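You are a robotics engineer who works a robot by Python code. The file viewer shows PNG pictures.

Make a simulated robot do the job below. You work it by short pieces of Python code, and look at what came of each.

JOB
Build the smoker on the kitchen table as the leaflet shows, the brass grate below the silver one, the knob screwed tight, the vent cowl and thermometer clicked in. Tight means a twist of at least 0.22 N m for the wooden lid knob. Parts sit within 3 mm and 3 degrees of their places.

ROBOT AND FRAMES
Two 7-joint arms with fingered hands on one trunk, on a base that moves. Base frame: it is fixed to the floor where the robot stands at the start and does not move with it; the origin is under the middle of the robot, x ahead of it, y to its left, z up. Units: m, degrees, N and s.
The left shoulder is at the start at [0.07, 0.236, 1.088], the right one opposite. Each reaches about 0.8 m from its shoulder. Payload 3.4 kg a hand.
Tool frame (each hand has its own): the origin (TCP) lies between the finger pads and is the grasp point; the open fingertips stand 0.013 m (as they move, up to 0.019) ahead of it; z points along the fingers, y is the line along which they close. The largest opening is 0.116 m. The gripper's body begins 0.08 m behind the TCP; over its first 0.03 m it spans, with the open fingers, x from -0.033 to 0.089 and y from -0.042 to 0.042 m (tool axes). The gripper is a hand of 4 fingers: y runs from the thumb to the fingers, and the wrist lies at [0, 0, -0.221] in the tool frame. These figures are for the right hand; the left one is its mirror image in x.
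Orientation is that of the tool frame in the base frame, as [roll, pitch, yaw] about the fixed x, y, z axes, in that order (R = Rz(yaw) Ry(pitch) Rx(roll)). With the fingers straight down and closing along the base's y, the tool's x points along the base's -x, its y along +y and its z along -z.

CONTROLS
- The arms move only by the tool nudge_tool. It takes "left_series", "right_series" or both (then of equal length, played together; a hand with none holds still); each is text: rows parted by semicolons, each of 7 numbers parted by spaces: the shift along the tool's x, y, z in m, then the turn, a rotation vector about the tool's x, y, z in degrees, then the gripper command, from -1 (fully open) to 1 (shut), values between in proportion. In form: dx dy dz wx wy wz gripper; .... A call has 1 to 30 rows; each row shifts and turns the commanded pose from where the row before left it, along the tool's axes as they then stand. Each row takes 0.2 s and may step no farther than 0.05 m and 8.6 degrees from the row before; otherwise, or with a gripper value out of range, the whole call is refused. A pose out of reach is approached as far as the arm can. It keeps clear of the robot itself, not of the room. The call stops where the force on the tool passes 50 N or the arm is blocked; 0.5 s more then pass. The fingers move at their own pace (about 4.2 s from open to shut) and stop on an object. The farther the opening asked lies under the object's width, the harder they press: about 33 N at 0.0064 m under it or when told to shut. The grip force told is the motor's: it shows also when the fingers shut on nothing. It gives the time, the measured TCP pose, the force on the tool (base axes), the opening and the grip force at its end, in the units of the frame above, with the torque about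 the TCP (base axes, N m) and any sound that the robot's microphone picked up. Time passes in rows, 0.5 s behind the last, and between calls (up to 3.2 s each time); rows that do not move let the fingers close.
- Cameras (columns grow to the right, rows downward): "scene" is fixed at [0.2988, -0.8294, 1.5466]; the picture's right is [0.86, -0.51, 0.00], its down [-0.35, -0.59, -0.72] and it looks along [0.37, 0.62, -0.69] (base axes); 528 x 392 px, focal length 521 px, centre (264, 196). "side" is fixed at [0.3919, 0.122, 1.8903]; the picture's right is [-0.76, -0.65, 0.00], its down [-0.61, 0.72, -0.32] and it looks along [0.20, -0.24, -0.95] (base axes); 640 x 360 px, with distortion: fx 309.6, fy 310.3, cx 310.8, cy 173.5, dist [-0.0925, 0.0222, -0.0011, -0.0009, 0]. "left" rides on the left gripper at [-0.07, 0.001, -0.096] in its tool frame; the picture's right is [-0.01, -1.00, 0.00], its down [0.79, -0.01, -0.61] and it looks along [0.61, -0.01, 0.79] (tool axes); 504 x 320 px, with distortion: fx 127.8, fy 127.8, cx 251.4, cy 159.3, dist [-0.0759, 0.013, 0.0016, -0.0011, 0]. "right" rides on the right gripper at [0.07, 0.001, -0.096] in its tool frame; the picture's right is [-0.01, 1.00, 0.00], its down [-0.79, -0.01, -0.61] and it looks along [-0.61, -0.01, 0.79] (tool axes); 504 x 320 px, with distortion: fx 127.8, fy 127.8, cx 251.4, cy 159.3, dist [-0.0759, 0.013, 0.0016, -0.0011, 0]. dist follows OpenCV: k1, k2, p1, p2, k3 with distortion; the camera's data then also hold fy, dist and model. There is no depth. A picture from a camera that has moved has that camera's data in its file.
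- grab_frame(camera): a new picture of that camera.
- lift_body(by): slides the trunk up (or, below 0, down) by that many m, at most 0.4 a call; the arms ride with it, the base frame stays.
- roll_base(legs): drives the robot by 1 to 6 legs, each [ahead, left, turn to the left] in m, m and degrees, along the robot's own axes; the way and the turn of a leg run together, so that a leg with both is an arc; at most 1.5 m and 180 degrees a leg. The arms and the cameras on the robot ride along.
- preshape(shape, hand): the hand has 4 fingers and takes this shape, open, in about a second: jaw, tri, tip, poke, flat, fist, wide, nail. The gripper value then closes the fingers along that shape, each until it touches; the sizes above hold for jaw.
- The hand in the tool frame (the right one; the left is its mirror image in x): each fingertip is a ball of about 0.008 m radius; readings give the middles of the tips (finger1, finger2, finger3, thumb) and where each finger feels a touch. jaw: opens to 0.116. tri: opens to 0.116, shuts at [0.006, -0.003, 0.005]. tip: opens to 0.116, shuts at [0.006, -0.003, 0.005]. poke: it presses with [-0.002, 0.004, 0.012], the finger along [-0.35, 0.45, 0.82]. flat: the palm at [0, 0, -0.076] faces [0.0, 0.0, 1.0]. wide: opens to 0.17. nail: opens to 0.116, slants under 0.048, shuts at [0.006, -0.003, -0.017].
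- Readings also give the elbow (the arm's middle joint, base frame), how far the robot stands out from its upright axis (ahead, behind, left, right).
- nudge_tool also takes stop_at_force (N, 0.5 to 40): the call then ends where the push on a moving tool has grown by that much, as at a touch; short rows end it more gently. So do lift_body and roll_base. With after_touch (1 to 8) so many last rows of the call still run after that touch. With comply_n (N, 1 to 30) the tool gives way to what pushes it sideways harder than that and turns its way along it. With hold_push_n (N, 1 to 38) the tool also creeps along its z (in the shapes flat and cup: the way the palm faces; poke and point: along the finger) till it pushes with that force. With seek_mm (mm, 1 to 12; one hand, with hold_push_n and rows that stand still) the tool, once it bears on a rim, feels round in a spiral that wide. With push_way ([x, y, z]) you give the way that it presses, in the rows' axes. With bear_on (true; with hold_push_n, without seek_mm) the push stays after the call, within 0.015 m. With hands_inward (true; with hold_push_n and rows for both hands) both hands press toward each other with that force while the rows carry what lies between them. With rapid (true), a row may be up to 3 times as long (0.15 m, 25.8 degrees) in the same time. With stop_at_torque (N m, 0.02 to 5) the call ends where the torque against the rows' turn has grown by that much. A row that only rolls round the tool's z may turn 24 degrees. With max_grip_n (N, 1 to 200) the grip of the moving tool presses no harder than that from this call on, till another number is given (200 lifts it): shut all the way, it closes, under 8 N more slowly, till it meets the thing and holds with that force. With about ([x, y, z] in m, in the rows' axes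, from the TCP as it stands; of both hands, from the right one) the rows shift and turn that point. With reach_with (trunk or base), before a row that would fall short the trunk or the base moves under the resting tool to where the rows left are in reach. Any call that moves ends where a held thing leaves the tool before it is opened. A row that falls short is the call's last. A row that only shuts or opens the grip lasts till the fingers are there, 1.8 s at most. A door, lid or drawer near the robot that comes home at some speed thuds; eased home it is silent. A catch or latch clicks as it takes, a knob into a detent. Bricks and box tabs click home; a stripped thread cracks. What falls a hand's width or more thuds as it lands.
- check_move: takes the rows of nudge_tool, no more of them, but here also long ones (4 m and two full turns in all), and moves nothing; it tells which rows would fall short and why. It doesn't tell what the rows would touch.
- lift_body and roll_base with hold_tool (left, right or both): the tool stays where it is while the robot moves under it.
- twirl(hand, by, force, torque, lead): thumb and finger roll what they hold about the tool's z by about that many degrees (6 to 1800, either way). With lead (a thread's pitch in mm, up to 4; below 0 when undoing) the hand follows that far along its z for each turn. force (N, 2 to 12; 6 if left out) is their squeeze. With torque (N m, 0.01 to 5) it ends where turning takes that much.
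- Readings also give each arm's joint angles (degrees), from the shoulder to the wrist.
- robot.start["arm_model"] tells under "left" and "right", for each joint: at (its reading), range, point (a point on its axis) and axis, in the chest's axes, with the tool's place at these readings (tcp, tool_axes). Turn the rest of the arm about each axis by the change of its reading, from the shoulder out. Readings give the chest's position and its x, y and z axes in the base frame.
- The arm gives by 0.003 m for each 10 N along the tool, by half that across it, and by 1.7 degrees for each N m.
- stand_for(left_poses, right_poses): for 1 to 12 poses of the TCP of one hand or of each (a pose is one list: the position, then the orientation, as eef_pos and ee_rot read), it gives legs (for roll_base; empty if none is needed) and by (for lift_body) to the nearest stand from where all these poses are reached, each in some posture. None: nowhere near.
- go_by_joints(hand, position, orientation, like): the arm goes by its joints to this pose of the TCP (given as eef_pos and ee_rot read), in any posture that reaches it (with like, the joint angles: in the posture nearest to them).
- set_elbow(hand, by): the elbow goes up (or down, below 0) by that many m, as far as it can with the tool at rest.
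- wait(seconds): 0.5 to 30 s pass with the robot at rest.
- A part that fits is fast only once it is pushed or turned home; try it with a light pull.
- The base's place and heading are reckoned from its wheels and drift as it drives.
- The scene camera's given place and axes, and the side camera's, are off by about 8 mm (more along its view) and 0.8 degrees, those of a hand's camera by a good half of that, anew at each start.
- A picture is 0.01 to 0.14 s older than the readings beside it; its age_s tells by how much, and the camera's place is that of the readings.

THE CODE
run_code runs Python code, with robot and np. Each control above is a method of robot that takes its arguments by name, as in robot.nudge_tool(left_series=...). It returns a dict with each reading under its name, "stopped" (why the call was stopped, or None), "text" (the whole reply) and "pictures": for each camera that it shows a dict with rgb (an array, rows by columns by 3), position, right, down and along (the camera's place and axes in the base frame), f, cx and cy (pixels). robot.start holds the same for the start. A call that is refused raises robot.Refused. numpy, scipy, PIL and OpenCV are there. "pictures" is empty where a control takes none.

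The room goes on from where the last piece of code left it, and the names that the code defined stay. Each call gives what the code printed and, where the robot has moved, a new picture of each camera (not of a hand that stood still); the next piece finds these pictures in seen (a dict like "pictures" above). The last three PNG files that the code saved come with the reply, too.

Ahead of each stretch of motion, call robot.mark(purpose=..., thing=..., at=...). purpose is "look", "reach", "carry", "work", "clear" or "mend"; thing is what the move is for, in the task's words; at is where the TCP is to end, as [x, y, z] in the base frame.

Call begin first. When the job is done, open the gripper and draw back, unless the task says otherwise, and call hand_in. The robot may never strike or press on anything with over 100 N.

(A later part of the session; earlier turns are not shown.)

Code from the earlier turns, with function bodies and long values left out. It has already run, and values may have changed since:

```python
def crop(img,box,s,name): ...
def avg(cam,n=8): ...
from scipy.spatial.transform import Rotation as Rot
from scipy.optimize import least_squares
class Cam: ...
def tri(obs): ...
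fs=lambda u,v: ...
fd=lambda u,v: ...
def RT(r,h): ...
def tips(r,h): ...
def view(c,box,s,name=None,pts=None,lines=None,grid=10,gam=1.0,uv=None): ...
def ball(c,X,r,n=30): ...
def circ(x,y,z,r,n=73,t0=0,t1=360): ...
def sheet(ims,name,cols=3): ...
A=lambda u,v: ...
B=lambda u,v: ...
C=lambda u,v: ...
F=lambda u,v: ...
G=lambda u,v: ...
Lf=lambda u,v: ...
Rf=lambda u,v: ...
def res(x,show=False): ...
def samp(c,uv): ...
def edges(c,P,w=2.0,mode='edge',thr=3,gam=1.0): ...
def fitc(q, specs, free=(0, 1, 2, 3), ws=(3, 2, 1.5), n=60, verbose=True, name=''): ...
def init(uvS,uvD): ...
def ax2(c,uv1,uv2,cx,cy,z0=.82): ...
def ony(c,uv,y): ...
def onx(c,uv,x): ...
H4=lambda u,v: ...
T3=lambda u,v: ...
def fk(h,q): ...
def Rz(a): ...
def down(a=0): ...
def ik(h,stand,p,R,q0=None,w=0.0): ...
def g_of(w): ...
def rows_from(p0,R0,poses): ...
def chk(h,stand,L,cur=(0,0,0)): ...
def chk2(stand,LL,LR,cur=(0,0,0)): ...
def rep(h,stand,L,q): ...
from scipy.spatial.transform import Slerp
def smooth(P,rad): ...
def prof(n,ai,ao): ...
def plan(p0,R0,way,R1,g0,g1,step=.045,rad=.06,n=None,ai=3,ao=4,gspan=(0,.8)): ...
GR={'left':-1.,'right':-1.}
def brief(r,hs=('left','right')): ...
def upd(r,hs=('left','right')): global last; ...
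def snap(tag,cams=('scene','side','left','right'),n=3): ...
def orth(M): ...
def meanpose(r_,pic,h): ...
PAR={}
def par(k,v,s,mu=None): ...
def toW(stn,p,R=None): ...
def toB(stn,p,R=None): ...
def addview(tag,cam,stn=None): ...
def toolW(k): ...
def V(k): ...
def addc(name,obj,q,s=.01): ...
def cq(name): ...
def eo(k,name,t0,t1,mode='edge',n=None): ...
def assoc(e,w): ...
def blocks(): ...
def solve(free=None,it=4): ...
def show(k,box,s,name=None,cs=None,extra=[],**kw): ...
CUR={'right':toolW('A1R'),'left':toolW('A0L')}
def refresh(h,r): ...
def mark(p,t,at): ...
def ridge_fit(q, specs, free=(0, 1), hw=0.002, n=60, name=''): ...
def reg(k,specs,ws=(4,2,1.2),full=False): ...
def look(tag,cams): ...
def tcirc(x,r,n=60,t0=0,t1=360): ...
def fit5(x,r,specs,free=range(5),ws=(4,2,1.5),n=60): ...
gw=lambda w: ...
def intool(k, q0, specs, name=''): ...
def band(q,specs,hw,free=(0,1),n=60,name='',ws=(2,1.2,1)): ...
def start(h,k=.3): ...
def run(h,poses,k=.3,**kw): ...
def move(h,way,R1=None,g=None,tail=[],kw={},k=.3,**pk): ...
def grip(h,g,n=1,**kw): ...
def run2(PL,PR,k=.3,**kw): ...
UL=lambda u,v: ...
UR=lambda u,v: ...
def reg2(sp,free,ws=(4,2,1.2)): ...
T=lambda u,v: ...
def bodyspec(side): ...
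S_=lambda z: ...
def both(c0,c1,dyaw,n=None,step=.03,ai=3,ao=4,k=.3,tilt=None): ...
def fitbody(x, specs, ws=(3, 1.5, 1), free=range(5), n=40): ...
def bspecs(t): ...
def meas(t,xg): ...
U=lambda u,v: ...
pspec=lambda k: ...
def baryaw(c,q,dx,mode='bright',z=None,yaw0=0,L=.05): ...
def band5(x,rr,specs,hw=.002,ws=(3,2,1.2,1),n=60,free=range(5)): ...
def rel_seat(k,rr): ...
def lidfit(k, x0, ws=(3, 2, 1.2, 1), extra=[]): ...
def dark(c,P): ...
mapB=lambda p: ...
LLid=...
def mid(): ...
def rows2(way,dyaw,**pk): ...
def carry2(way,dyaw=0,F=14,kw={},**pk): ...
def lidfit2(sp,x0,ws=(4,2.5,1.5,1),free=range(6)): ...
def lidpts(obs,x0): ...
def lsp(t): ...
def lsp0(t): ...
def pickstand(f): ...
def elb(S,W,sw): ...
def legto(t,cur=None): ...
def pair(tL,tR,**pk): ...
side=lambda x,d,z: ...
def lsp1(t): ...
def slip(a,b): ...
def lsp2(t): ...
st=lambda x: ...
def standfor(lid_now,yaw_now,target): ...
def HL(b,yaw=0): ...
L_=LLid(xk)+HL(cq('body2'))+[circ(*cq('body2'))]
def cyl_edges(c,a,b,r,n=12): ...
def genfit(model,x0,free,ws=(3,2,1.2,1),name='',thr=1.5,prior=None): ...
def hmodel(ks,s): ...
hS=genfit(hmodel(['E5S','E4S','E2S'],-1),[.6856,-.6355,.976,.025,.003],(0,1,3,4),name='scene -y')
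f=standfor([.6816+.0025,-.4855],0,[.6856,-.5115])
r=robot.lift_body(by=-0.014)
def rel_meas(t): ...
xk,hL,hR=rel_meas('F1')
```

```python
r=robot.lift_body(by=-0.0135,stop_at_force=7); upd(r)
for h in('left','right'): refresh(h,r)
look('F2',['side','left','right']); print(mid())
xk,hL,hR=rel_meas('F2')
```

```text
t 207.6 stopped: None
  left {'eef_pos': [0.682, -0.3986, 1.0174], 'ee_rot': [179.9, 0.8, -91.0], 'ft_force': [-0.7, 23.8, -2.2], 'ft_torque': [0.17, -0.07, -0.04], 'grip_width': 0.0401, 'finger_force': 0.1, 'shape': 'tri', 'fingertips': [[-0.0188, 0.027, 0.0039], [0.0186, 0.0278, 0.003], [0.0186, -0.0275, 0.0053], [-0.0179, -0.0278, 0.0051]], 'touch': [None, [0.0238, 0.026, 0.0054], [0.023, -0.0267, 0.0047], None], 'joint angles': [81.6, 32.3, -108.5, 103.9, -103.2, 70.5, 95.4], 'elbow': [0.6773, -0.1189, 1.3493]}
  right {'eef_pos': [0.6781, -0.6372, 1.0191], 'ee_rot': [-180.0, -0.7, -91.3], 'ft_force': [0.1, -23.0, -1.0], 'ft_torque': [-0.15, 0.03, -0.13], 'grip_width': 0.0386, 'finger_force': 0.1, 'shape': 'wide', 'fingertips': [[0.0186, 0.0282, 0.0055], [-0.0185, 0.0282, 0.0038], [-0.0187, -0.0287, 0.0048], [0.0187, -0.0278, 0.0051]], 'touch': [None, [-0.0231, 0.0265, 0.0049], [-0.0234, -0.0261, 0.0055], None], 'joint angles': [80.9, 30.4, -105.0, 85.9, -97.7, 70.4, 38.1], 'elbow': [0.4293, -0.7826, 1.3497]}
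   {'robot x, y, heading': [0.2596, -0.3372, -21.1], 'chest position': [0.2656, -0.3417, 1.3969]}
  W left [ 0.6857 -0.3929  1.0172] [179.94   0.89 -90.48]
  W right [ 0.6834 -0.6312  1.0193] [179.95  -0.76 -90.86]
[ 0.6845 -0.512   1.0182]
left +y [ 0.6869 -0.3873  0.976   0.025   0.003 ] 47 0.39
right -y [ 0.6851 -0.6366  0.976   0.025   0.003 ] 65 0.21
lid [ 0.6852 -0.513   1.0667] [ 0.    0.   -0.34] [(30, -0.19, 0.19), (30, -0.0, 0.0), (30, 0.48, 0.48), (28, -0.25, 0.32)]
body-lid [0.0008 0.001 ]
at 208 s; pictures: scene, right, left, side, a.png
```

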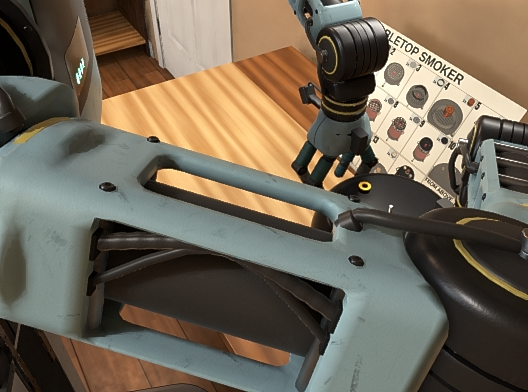

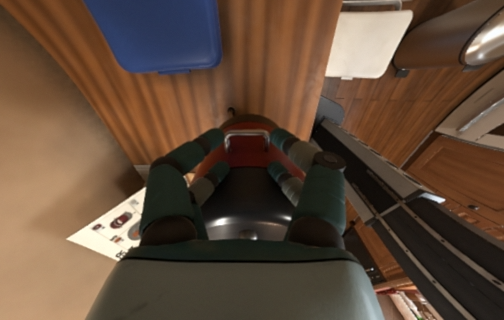

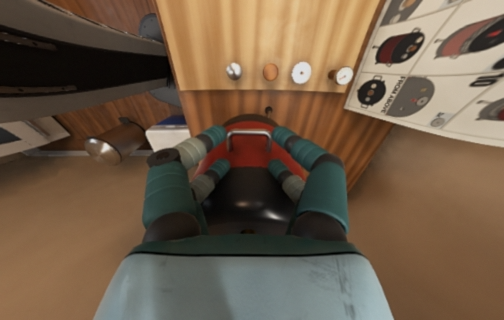

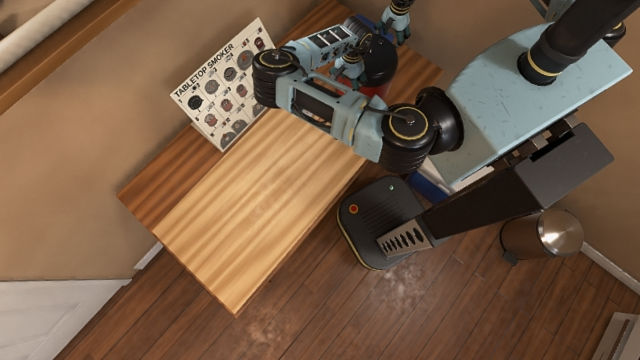

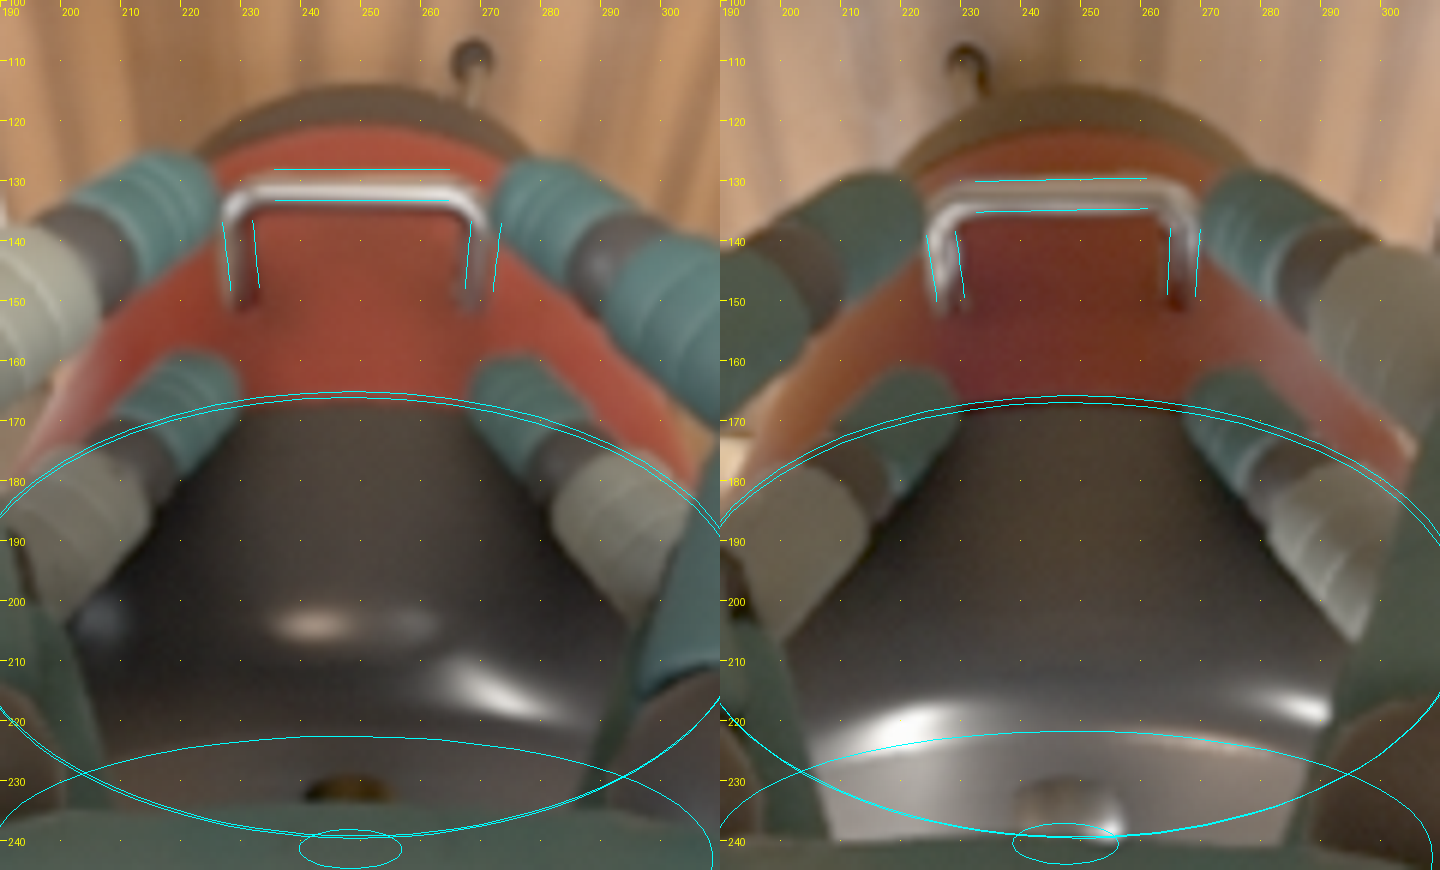

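```python
mark('clear','lid',[0.58,-0.78,1.14])
TG={'left':None,'right':None}
out=[]
for h,s_,way in(('left',1,[[.70,-.35,1.03],[.8024,-.3255,1.075]]),('right',-1,[[.675,-.675,1.035],[.58,-.78,1.14]])):
    p,R=CUR[h]
    pre=[(p+[0,s_*d,-z],R,GR[h]) for d,z in((.002,.001),(.006,.0015),(.011,.0015),(.017,.001))]
    out.append(pre+plan(pre[-1][0],R,way,down(90),GR[h],GR[h],n=9,ai=2,ao=3,rad=.03))
r=run2(*out)
mark('reach','grey washer',[.8024,-.3312,.773])
r=robot.lift_body(by=-0.215); upd(r)
TG={'left':None,'right':None}
for h in('left','right'): refresh(h,r)
look('F3',['scene','side','left','right'])
```

```text
t 211.5 stopped: None
  left {'eef_pos': [0.7952, -0.3391, 1.0765], 'ee_rot': [179.9, -0.9, -90.5], 'ft_force': [0.5, 0.5, 0.1], 'ft_torque': [-0.01, -0.03, 0.0], 'grip_width': 0.0393, 'finger_force': 0.1, 'shape': 'tri', 'fingertips': [[-0.0188, 0.027, 0.0039], [0.0195, 0.0267, 0.004], [0.0191, -0.0266, 0.0048], [-0.0179, -0.0278, 0.0051]], 'joint angles': [87.0, 44.0, -103.1, 93.7, -93.0, 74.0, 71.0], 'elbow': [0.6735, -0.0673, 1.3764]}
  right {'eef_pos': [0.5751, -0.7823, 1.1358], 'ee_rot': [-179.9, 0.7, -90.1], 'ft_force': [-0.2, -0.1, 0.2], 'ft_torque': [0.0, 0.0, -0.01], 'grip_width': 0.0384, 'finger_force': 0.2, 'shape': 'wide', 'fingertips': [[0.0186, 0.0282, 0.0055], [-0.0187, 0.028, 0.0054], [-0.0189, -0.0268, 0.0051], [0.0187, -0.0278, 0.0051]], 'joint angles': [92.6, 67.0, -99.5, 108.0, -90.8, 82.4, 19.8], 'elbow': [0.2788, -0.8595, 1.396]}
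   {"left joints allow a turn about the tool's z of": [240.0, -100.0], "right joints allow a turn about the tool's z of": [150.0, -190.0], 'robot x, y, heading': [0.2596, -0.3372, -21.1], 'chest position': [0.2644, -0.3416, 1.3961]}
  W left [ 0.7982 -0.3321  1.0758] [179.89  -0.82 -90.13]
  err mm [-4.2 -6.6  0.8]
  W right [ 0.5817 -0.7759  1.1365] [-179.89    0.64  -89.69]
  err mm [ 1.7  4.1 -3.5]
t 214.5 stopped: None
  left {'eef_pos': [0.7964, -0.338, 0.862], 'ee_rot': [179.9, -0.9, -90.5], 'ft_force': [0.6, 0.5, 0.2], 'ft_torque': [0.0, 0.0, -0.02], 'grip_width': 0.0393, 'finger_force': 0.1, 'shape': 'tri', 'fingertips': [[-0.0188, 0.027, 0.0039], [0.0195, 0.0267, 0.004], [0.0191, -0.0266, 0.0048], [-0.0179, -0.0278, 0.0051]], 'joint angles': [88.2, 43.8, -104.2, 93.7, -92.1, 73.7, 70.9], 'elbow': [0.6736, -0.0652, 1.1682]}
  right {'eef_pos': [0.5751, -0.7818, 0.9234], 'ee_rot': [-179.8, 0.7, -90.1], 'ft_force': [0.1, -0.5, 0.9], 'ft_torque': [0.0, -0.01, -0.02], 'grip_width': 0.0384, 'finger_force': 0.0, 'shape': 'wide', 'fingertips': [[0.0186, 0.0282, 0.0055], [-0.0187, 0.028, 0.0054], [-0.0189, -0.0268, 0.0051], [0.0187, -0.0278, 0.0051]], 'joint angles': [94.4, 67.0, -101.1, 108.0, -90.1, 82.1, 19.7], 'elbow': [0.2769, -0.8605, 1.1826]}
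   {'robot x, y, heading': [0.2596, -0.3372, -21.1], 'chest position': [0.2642, -0.3406, 1.1804]}
  W left [ 0.7996 -0.3313  0.8622] [179.91  -0.9  -90.07]
  W right [ 0.5812 -0.7756  0.9232] [-179.79    0.66  -89.72]
at 215 s; pictures: scene, right, left, side
```

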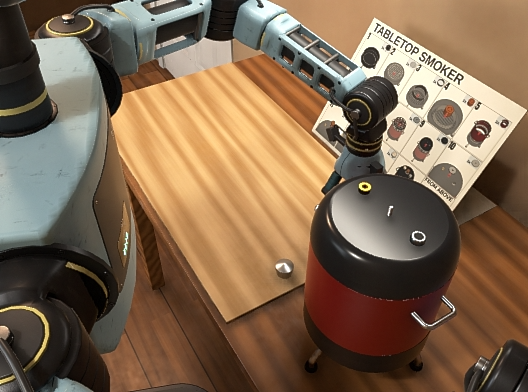

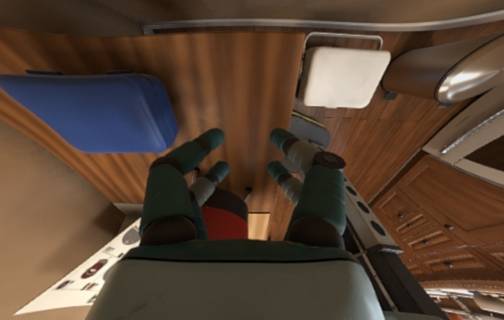

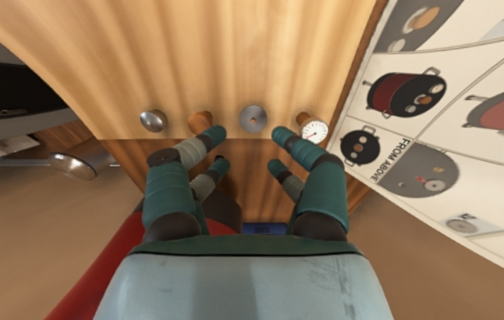

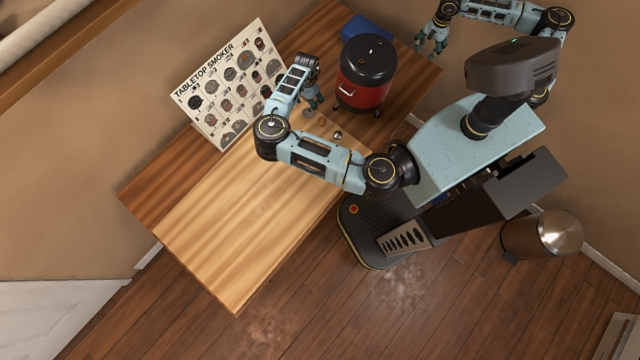

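```python
def lsp3(t): return [(t+'S',((0,0,-.0575),.0995,140,300)),(t+'S',((0,.052,0),.0083,0,360)),(t+'S',((0,.052,0),.0038,0,360)),(t+'S',((0,-.052,0),.0086,0,360)),(t+'S',((0,-.052,0),.0056,0,360)),(t+'D',((0,0,-.0575),.0995,50,190)),(t+'D',((0,.052,0),.0083,0,360))]
XL=lidfit2(lsp3('F3'),[.6856,-.5115,1.0667,0,0,0]); XL=lidfit2(lsp3('F3'),[.6856,-.5115,1.0667,0,0,0],free=(0,1,2,5))
for n_ in('washer','thermo','cowl'): print(n_,cq(n_),fitc(cq(n_),[(V('F3L'),0,360,'edge')],free=(0,1),verbose=False),fitc(cq(n_),[(V('F3L'),0,360,'edge')],free=(0,1,2),verbose=False))
c=V('F3L'); p,R=toolW('F3L')
for uv,xx in(((146,158),-.019),((178,145),-.019),((195,135),-.019),((345,165),-.019),((322,147),-.019),((300,135),-.019)):
    d=R.T@c.ray(uv); o=R.T@(c.p-p); print(uv,o+d*(xx-o[0])/d[0])
sheet([view(V('F3S'),(295,160,475,340),4,lines=LLid(XL),pts=st(XL),gam=.6,grid=0),view(V('F3L'),(130,90,350,170),3.3,gam=.8,grid=10),view(V('F3L'),(330,0,504,250),3,gam=.8,grid=0),view(V('E4R'),(0,0,400,90),1.8,gam=.8,grid=0)],'a.png',2)
view(V('F3L'),(230,95,340,155),12,'b.png',gam=.9,grid=10)
```

```text
lid [ 0.6844 -0.5105  1.0667] [-0.16 -0.    0.25] [(26, -0.19, 0.44), (30, 0.11, 0.13), (30, 0.01, 0.12), (29, -0.03, 0.13), (30, 0.12, 0.12), (30, -0.11, 0.13), (26, 0.16, 0.16)]
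lid [ 0.6844 -0.5105  1.0666] [0.   0.   0.35] [(24, -0.24, 0.43), (30, 0.1, 0.13), (30, 0.01, 0.13), (30, -0.08, 0.11), (30, 0.13, 0.14), (30, -0.12, 0.15), (26, 0.14, 0.14)]
washer [ 0.8025 -0.3318  0.7697  0.0221] [ 0.8045 -0.334   0.7697  0.0221] [ 0.8044 -0.3343  0.7688  0.0221]
thermo [ 0.8826 -0.3314  0.8105  0.0167] [ 0.8849 -0.3345  0.8105  0.0167] [ 0.886  -0.3353  0.8089  0.0167]
cowl [ 0.6477 -0.332   0.7787  0.017 ] [ 0.6503 -0.3339  0.7787  0.017 ] [ 0.6503 -0.3339  0.7787  0.017 ]
(146, 158) [-0.019   0.0696 -0.0306]
(178, 145) [-0.019   0.0545 -0.0139]
(195, 135) [-0.019   0.0469  0.0026]
(345, 165) [-0.019  -0.063  -0.0363]
(322, 147) [-0.019  -0.0569 -0.0149]
(300, 135) [-0.019  -0.0454  0.0046]
at 215 s; pictures: a.png, b.png
```

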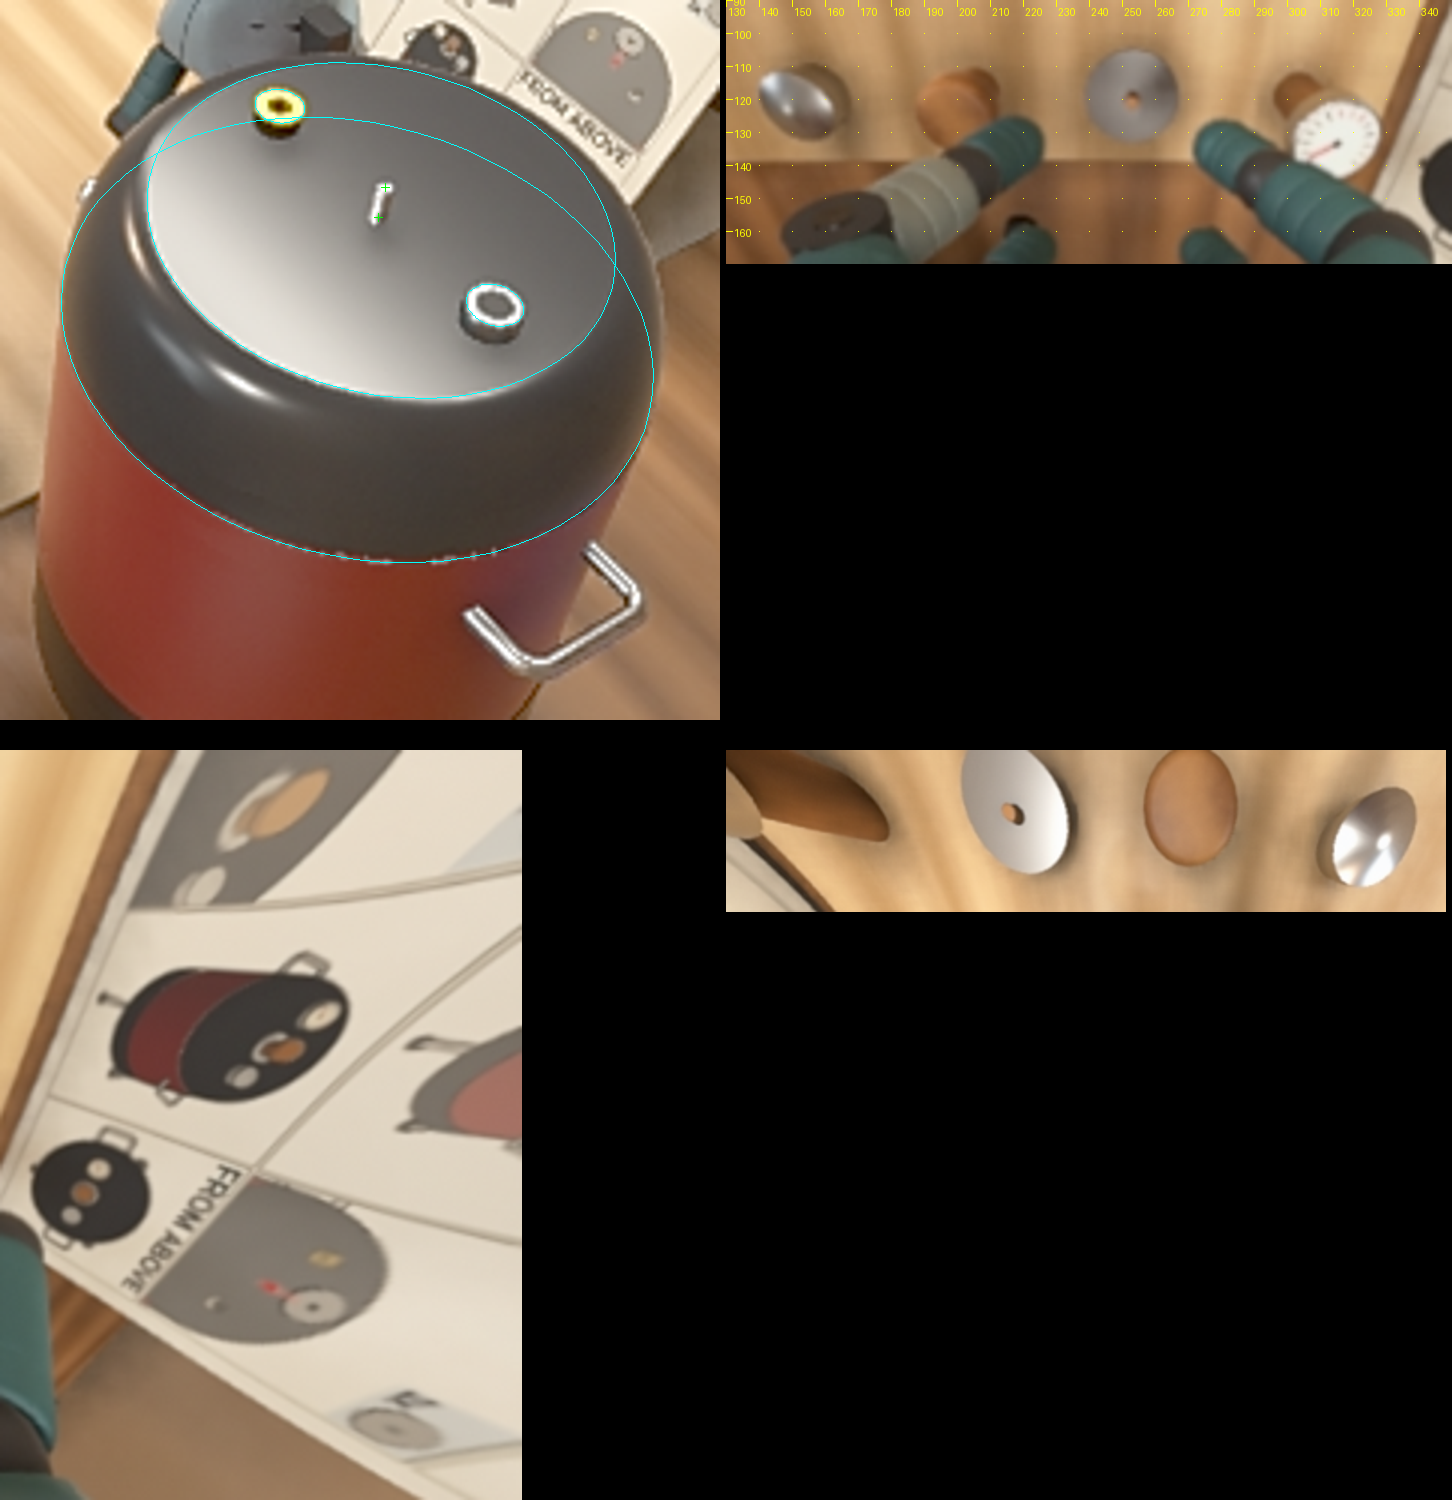

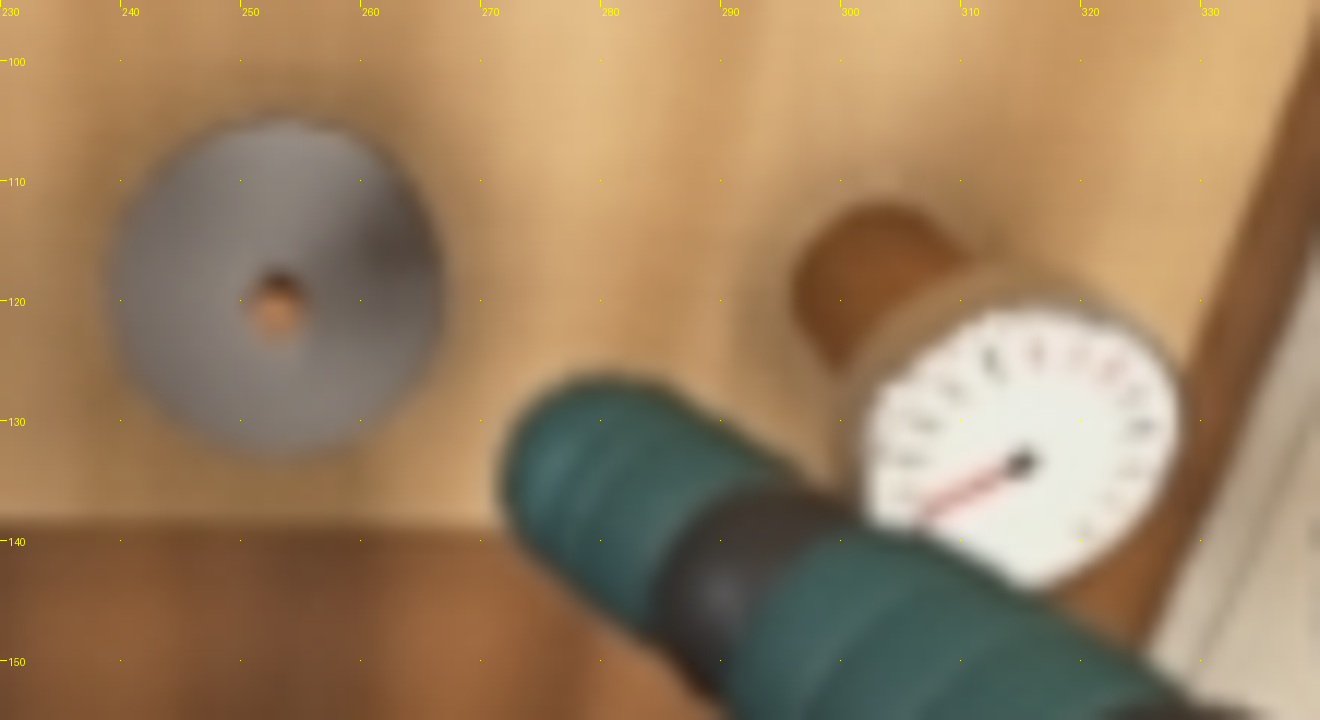

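```python
PAR['stF'][:2]+=[-.0018,.002]
for h in('left','right'): refresh(h,r)
W0=cq('washer')
r=move('left',[[W0[0],W0[1],.845],[W0[0],W0[1],.80]],down(0),g=g_of(.044),n=16,ai=2,ao=5) if False else None
p0,R0_=start('left'); n=16; u=prof(n,2,4); ps=[]
for i,a in enumerate(u):
    b=a**2.5
    ps.append((np.r_[p0[:2]+a*(W0[:2]-p0[:2]),p0[2]+b*(.80-p0[2])],Slerp([0,1.000001],Rot.from_matrix([R0_,down(0)]))(a).as_matrix(),g_of(.044)))
r=run('left',ps)
look('F4',['side','left'])
q=fitc(W0,[(V('F4L'),0,360,'edge')],free=(0,1,2),name='washer'); p,R=toolW('F4L'); print(R.T@(q[:3]-p))
view(V('F4L'),(190,95,310,195),8,'a.png',lines=[circ(*q),circ(q[0],q[1],q[2],.0035),circ(q[0],q[1],.776,.003)],gam=.9)
```

```text
W left [ 0.7978 -0.3293  0.8622] [179.91  -0.9  -90.07]
  W right [ 0.5794 -0.7736  0.9232] [-179.79    0.66  -89.72]
t 218.2 stopped: None
  left {'eef_pos': [0.8022, -0.3397, 0.7987], 'ee_rot': [-179.9, 0.1, 179.7], 'ft_force': [0.7, -0.4, 0.1], 'ft_torque': [0.02, 0.01, -0.01], 'grip_width': 0.0436, 'finger_force': 0.2, 'shape': 'tri', 'fingertips': [[-0.0186, 0.0299, 0.004], [0.019, 0.0301, 0.004], [0.0191, -0.0295, 0.0048], [-0.0177, -0.03, 0.0051]], 'joint angles': [83.0, 39.0, -108.1, 86.5, -94.7, 67.0, -19.8], 'elbow': [0.6774, -0.0846, 1.1448]}
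   {"left joints allow a turn about the tool's z of": [150.0, -190.0], 'robot x, y, heading': [0.2596, -0.3372, -21.1], 'chest position': [0.2633, -0.3413, 1.1776]}
  W left [ 0.8018 -0.3307  0.7986] [-179.97    0.16 -179.82]
  err mm [-0.6  1.1 -1.4]
washer [ 0.802  -0.3316  0.7689  0.0221] n 60 mad 0.1
[-0.0001 -0.0009  0.0298]
at 218 s; pictures: scene, left, side, a.png
```

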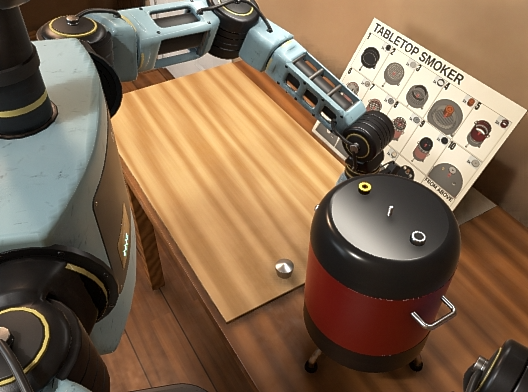

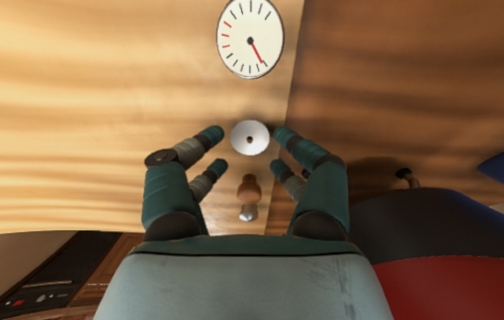

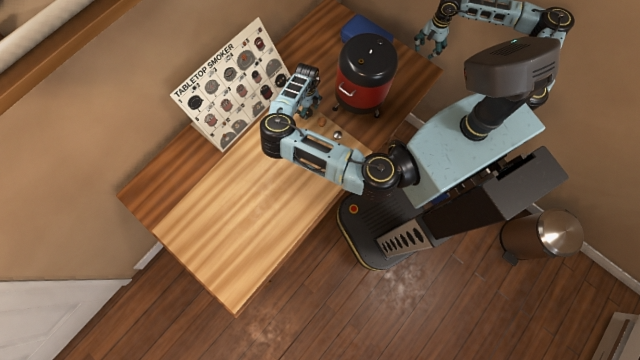

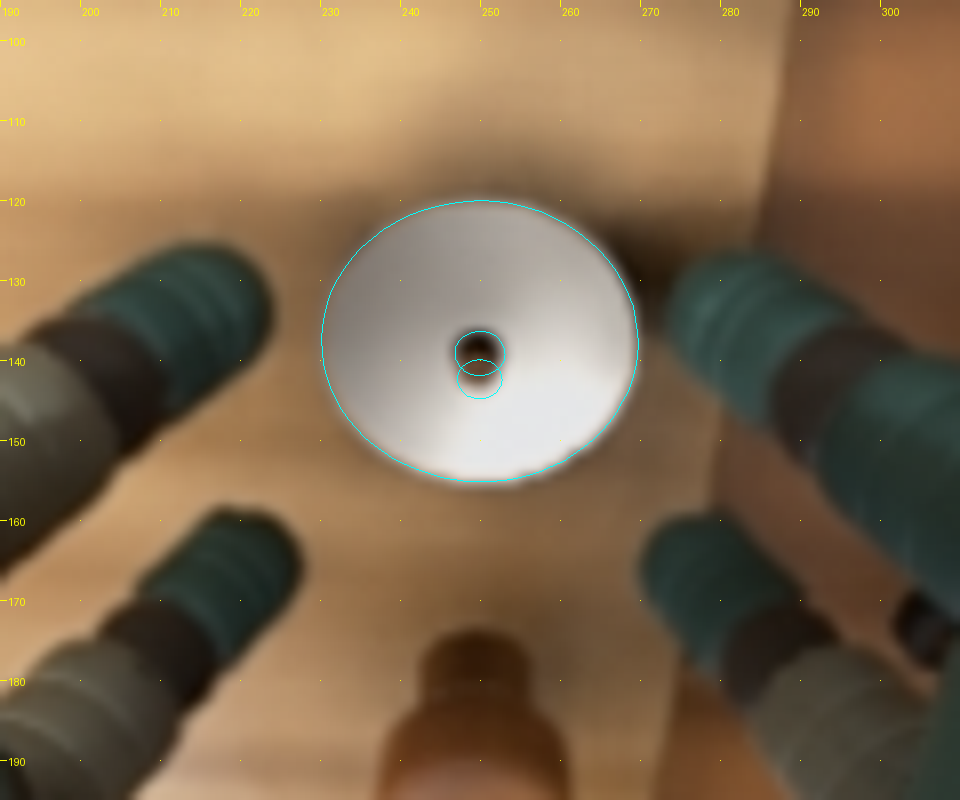

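```python
r=move('left',[[.8015,-.3318,.7742]],step=.012)
if abs(CUR['left'][0][2]-.7733)>.0012: r=move('left',[TG['left'][0]+[0,0,.7733-CUR['left'][0][2]]],n=1,k=0)
r=grip('left',g_of(.016),3,max_grip_n=5)
look('F5',['side','left'])
q=fitc(W0,[(V('F5L'),-30,30,'edge'),(V('F5L'),60,110,'edge'),(V('F5L'),150,210,'edge'),(V('F5L'),250,300,'edge')],free=(0,1,2),name='washer'); p,R=toolW('F5L'); print(R.T@(q[:3]-p))
view(V('F5L'),(190,105,310,205),8,'a.png',lines=[circ(*q),circ(q[0],q[1],q[2],.0035)],gam=.9)
```

```text
t 219.4 stopped: None
  left {'eef_pos': [0.7995, -0.3397, 0.7739], 'ee_rot': [-180.0, 0.1, 179.8], 'ft_force': [-0.8, -0.2, 0.5], 'ft_torque': [-0.04, 0.02, 0.01], 'grip_width': 0.0436, 'finger_force': 0.0, 'shape': 'tri', 'fingertips': [[-0.0186, 0.0299, 0.004], [0.019, 0.0301, 0.004], [0.0191, -0.0295, 0.0048], [-0.0177, -0.03, 0.0051]], 'joint angles': [80.1, 37.5, -108.8, 83.7, -96.0, 64.4, -20.1], 'elbow': [0.6757, -0.091, 1.1285]}
   {"left joints allow a turn about the tool's z of": [150.0, -190.0], 'robot x, y, heading': [0.2596, -0.3372, -21.1], 'chest position': [0.2633, -0.3413, 1.1776]}
  W left [ 0.8001 -0.3305  0.7733] [ 179.96    0.17 -179.74]
  err mm [-1.4  1.3 -0.9]
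t 220.6 stopped: None
  left {'eef_pos': [0.7997, -0.3401, 0.7739], 'ee_rot': [-180.0, 0.2, 179.8], 'ft_force': [1.3, -0.5, 0.1], 'mean force': [1.01, -0.78, 0.14], 'ft_torque': [-0.03, -0.02, -0.02], 'grip_width': 0.0263, 'finger_force': 3.3, 'shape': 'tri', 'fingertips': [[-0.0189, 0.0217, 0.0042], [0.0185, 0.0205, 0.0034], [0.0188, -0.019, 0.0038], [-0.0185, -0.0208, 0.0048]], 'touch': [[-0.0135, 0.0155, 0.0039], [0.014, 0.0143, 0.0047], [0.0139, -0.0143, 0.0039], [-0.0164, -0.0161, 0.0049]], 'joint angles': [80.1, 37.5, -108.8, 83.8, -96.0, 64.4, -20.0], 'elbow': [0.6757, -0.091, 1.1285]}
   {"left joints allow a turn about the tool's z of": [150.0, -190.0], 'robot x, y, heading': [0.2597, -0.3372, -21.1], 'chest position': [0.2636, -0.3416, 1.1776]}
  W left [ 0.8003 -0.3308  0.7733] [ 179.97    0.24 -179.75]
  err mm [-1.2  1.  -0.9]
washer [ 0.8017 -0.331   0.7702  0.0221] n 232 mad 0.1
[-0.0014 -0.0002  0.0031]
at 221 s; pictures: scene, left, side, a.png
```

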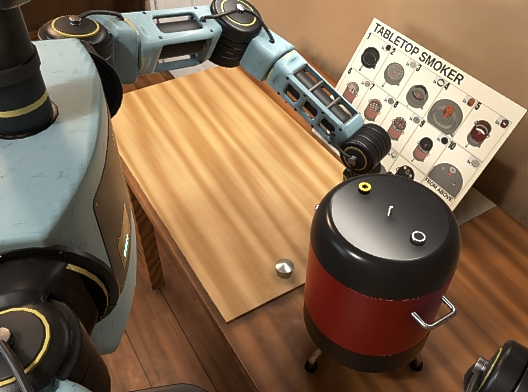

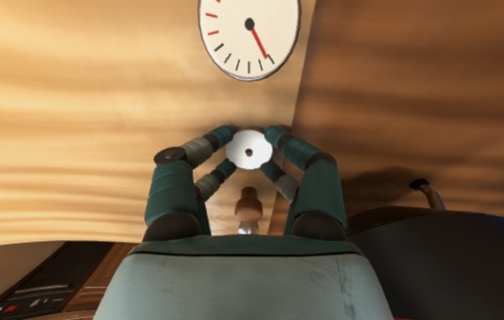

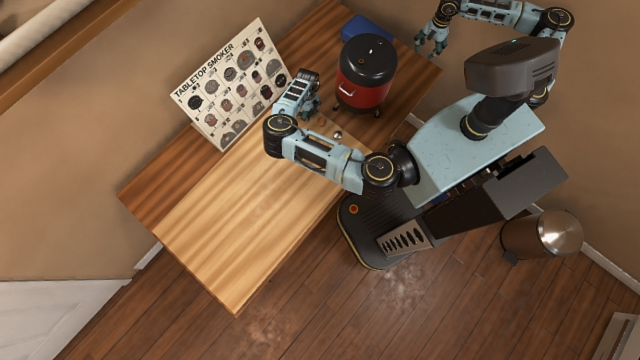

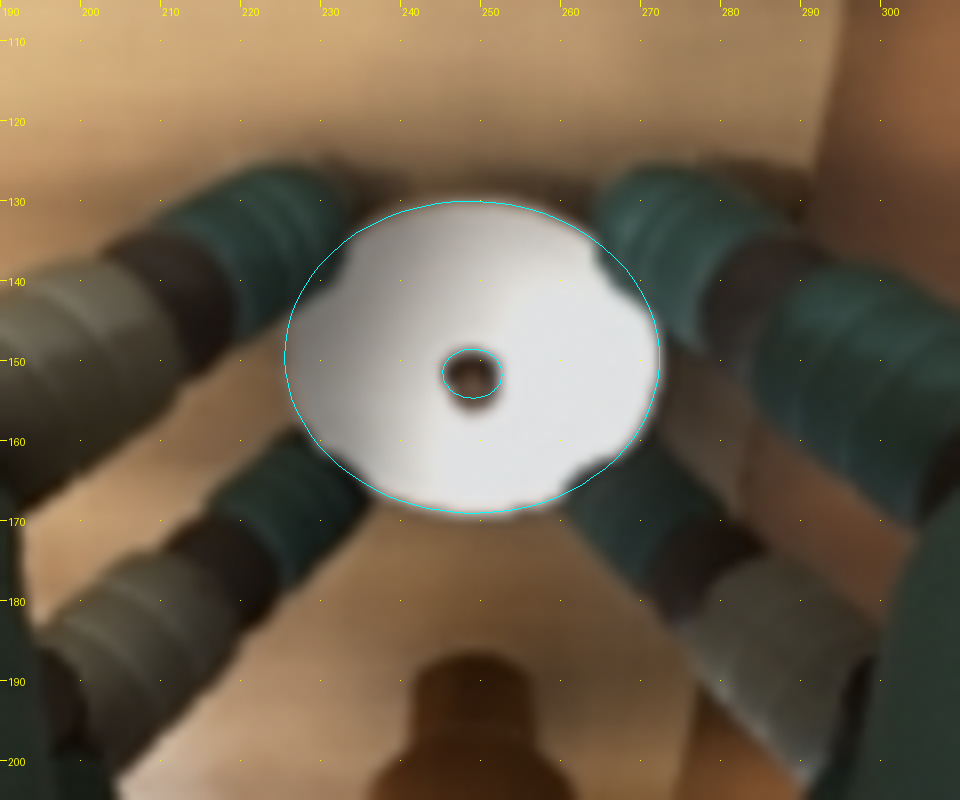

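```python
def liftcarry(h,pre,way,R1,**pk):
    p,R=start(h,1.0)
    a=[(p+[0,0,d],R,GR[h]) for d in pre]
    return a+plan(a[-1][0],R,way,R1,GR[h],GR[h],**pk)
p,R=start('left',.3)
ps=[(p+[0,0,d],R,GR['left']) for d in(.003,.009,.02)]
ps+=plan(ps[-1][0],R,[[.79,-.345,1.125],[XL[0],XL[1],1.108]],down(90),GR['left'],GR['left'],step=.04,rad=.08,ai=2,ao=5)
print(len(ps),robot.check_move(left_series=rows_from(p,R,ps))['text'][:400])
mark('carry','grey washer',[XL[0],XL[1],1.073])
r=run('left',ps)
look('F6',['scene','side','left'])
```

```text
19 every row is in reach
left fingertips at the last pose, as now bent (base frame): [[0.661, -0.5, 1.103], [0.661, -0.538, 1.104], [0.701, -0.538, 1.104], [0.703, -0.5, 1.103]]
t 225.6 stopped: None
  left {'eef_pos': [0.6838, -0.516, 1.1083], 'ee_rot': [180.0, 0.2, -90.2], 'ft_force': [-0.8, -0.3, 0.0], 'ft_torque': [-0.01, -0.02, -0.03], 'grip_width': 0.0254, 'finger_force': 3.6, 'shape': 'tri', 'fingertips': [[-0.0189, 0.0217, 0.0042], [0.0187, 0.02, 0.0048], [0.0188, -0.019, 0.0038], [-0.0185, -0.0208, 0.0048]], 'touch': [[-0.0142, 0.0167, 0.0036], [0.016, 0.0151, 0.0043], [0.0142, -0.0151, 0.0038], [-0.0161, -0.0162, 0.0047]], 'joint angles': [114.0, 10.6, -92.9, 79.0, -67.2, 96.0, 89.9], 'elbow': [0.6539, -0.2152, 1.2935]}
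   {"left joints allow a turn about the tool's z of": [260.0, -110.0], 'robot x, y, heading': [0.2596, -0.3372, -21.1], 'chest position': [0.2633, -0.3417, 1.1798]}
  W left [ 0.6851 -0.5083  1.109 ] [179.96   0.25 -89.81]
  err mm [0.6 2.2 1. ]
at 226 s; pictures: scene, left, side
```

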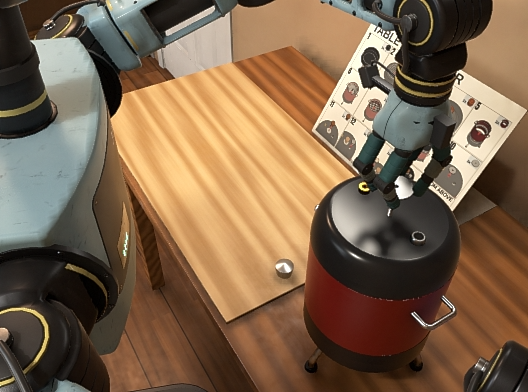

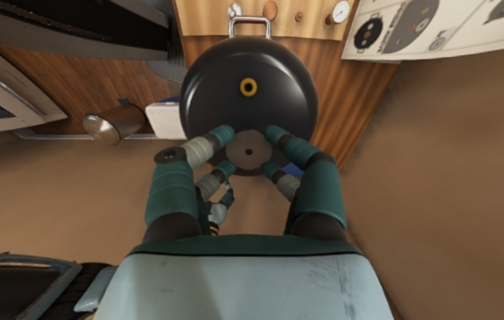

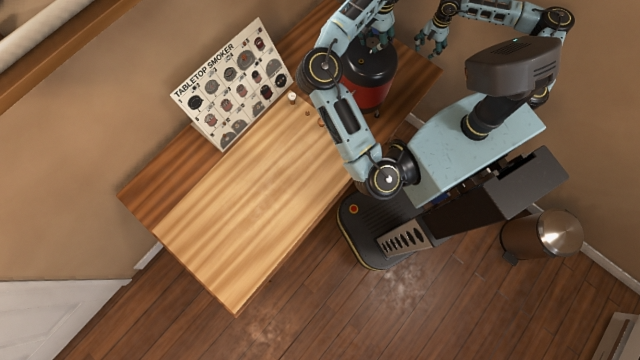

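```python
def wfit(t,q0):
    # tilted disc
    m=lambda x:[(t+'L',circ(0,0,0,rr,20,a,b)@Rot.from_rotvec([x[3],x[4],0]).as_matrix().T+x[:3]) for rr,a,b in((.0221,-25,25),(.0221,65,115),(.0221,155,205),(.0221,245,295),(.0037,0,360))]
    x=genfit(m,np.r_[q0,0,0],(0,1,2),name='washer'); x2=genfit(m,x,range(5),name='washer tilt'); p,R=toolW(t+'L'); print(' tool',R.T@(x[:3]-p),np.degrees(x2[3:])); return x,[P for k,P in m(x)]
def lspH(t): return [(t+'L',((0,.052,0),.0083,0,360)),(t+'L',((0,.052,0),.0038,0,360)),(t+'L',((0,0,-.0575),.0995,40,140))]
xw,Lw=wfit('F6',CUR['left'][0]+[0,.001,-.003])
xs=lidfit2(lspH('F6'),XL,free=(0,1)); xs2=lidfit2(lspH('F6')[:2],XL,free=(0,1))
# scene camera: lid and washer
xsS=lidfit2([s for s in lsp3('F6') if s[0]=='F6S'],XL,free=(0,1))
sheet([view(V('F6L'),(175,25,325,185),4.8,lines=Lw+LLid(xs),pts=st(xs),gam=.5),view(V('F6S'),(350,160,440,250),8,lines=[circ(*xw[:3],.0221),circ(*xw[:3],.0037)]+LLid(XL),pts=st(XL),gam=.7,grid=0)],'a.png',2)
```

```text
washer [ 0.6851 -0.5076  1.1053  0.      0.    ] 94 0.15
washer tilt [ 0.6852 -0.5078  1.1048 -0.0242  0.0182] 97 0.19
 tool [-0.0007 -0.0001  0.0037] [-1.3848  1.0422]
lid [ 0.6844 -0.5093  1.0666] [0.   0.   0.35] [(30, -0.25, 0.25), (30, 0.3, 0.3), (17, 0.25, 0.44)]
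lid [ 0.6843 -0.5093  1.0666] [0.   0.   0.35] [(30, -0.3, 0.3), (30, 0.3, 0.3)]
lid [ 0.6844 -0.5104  1.0666] [0.   0.   0.35] [(24, -0.23, 0.41), (26, 0.17, 0.23), (29, -0.0, 0.17), (28, -0.11, 0.18), (30, 0.25, 0.25)]
at 226 s; pictures: a.png
```

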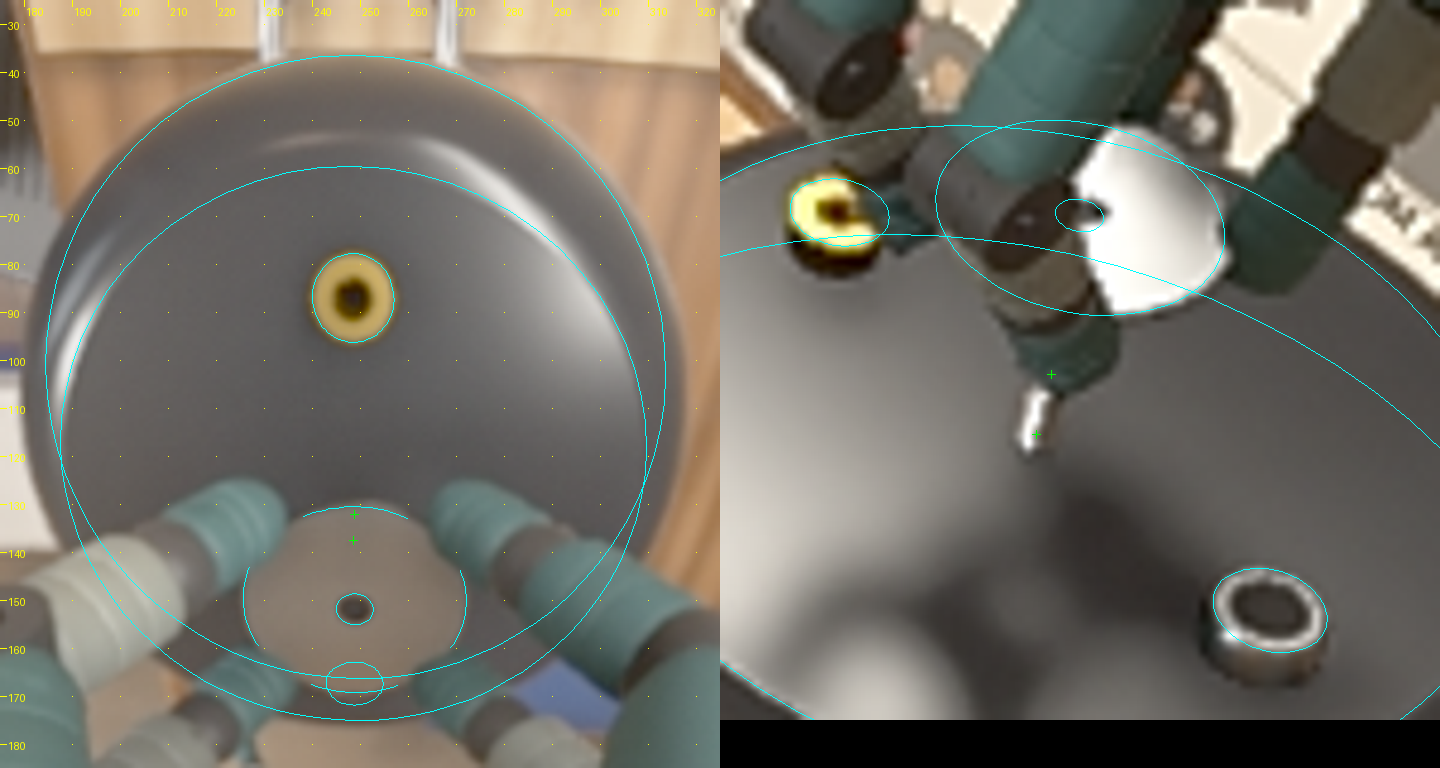

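```python
t=np.r_[CUR['left'][0][:2]+[-.0008,-.002],1.0825]
r=move('left',[t],step=.012,k=.5)
look('F7',['scene','left'])
def wm(tg):
    xw,Lw=wfit(tg,CUR['left'][0]+[0,.001,-.0037])
    xs=lidfit2(lspH(tg)[:2],XL,free=(0,1)); print('stud-washer',xs[:2]-xw[:2])
    qS=fitc([*xw[:3],.0221],[(V(tg+'S'),-110,40,'edge')],free=(0,1),name='scene washer'); print('scene stud-washer',XL[:2]-qS[:2])
    sheet([view(V(tg+'L'),(205,75,295,195),6.5,lines=Lw+LLid(xs)+[circ(*xs[:2],1.073,.003)],gam=.5),view(V(tg+'S'),(350,170,440,260),8,lines=[circ(*qS),circ(*qS[:3],.0037)]+LLid(XL),pts=st(XL),gam=.7,grid=0)],'a.png',2)
    return xs[:2]-xw[:2],XL[:2]-qS[:2]
dH,dS=wm('F7')
```

```text
t 227.0 stopped: None
  left {'eef_pos': [0.6817, -0.5202, 1.0803], 'ee_rot': [180.0, 0.2, -90.3], 'ft_force': [0.2, 0.8, -0.6], 'ft_torque': [-0.02, 0.0, 0.0], 'grip_width': 0.0248, 'finger_force': 3.6, 'shape': 'tri', 'fingertips': [[-0.0185, 0.021, 0.0047], [0.0189, 0.0213, 0.0047], [0.0191, -0.0185, 0.0056], [-0.0181, -0.0211, 0.0049]], 'touch': [[-0.0141, 0.0159, 0.0045], [0.0161, 0.0149, 0.0047], [0.0136, -0.0149, 0.0052], [-0.015, -0.015, 0.0048]], 'joint angles': [111.6, 10.9, -94.6, 81.1, -69.1, 93.0, 90.8], 'elbow': [0.6574, -0.2143, 1.2784]}
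   {"left joints allow a turn about the tool's z of": [260.0, -110.0], 'robot x, y, heading': [0.2596, -0.3372, -21.1], 'chest position': [0.2633, -0.3418, 1.1798]}
  W left [ 0.6843 -0.5116  1.0805] [179.95   0.3  -89.82]
  err mm [ 0.  -1.3 -2. ]
washer [ 0.684  -0.511   1.0764  0.      0.    ] 95 0.11
washer tilt [ 0.684  -0.511   1.0764  0.     -0.0054] 95 0.1
 tool [-0.0006  0.0002  0.0041] [ 0.0028 -0.3106]
lid [ 0.6832 -0.5105  1.0666] [0.   0.   0.35] [(30, -0.44, 0.44), (30, 0.44, 0.44)]
stud-washer [-0.0009  0.0005]
scene washer [ 0.6874 -0.5101  1.0764  0.0221] n 53 mad 0.08
scene stud-washer [-0.0029 -0.0004]
at 227 s; pictures: scene, left, side, a.png
```

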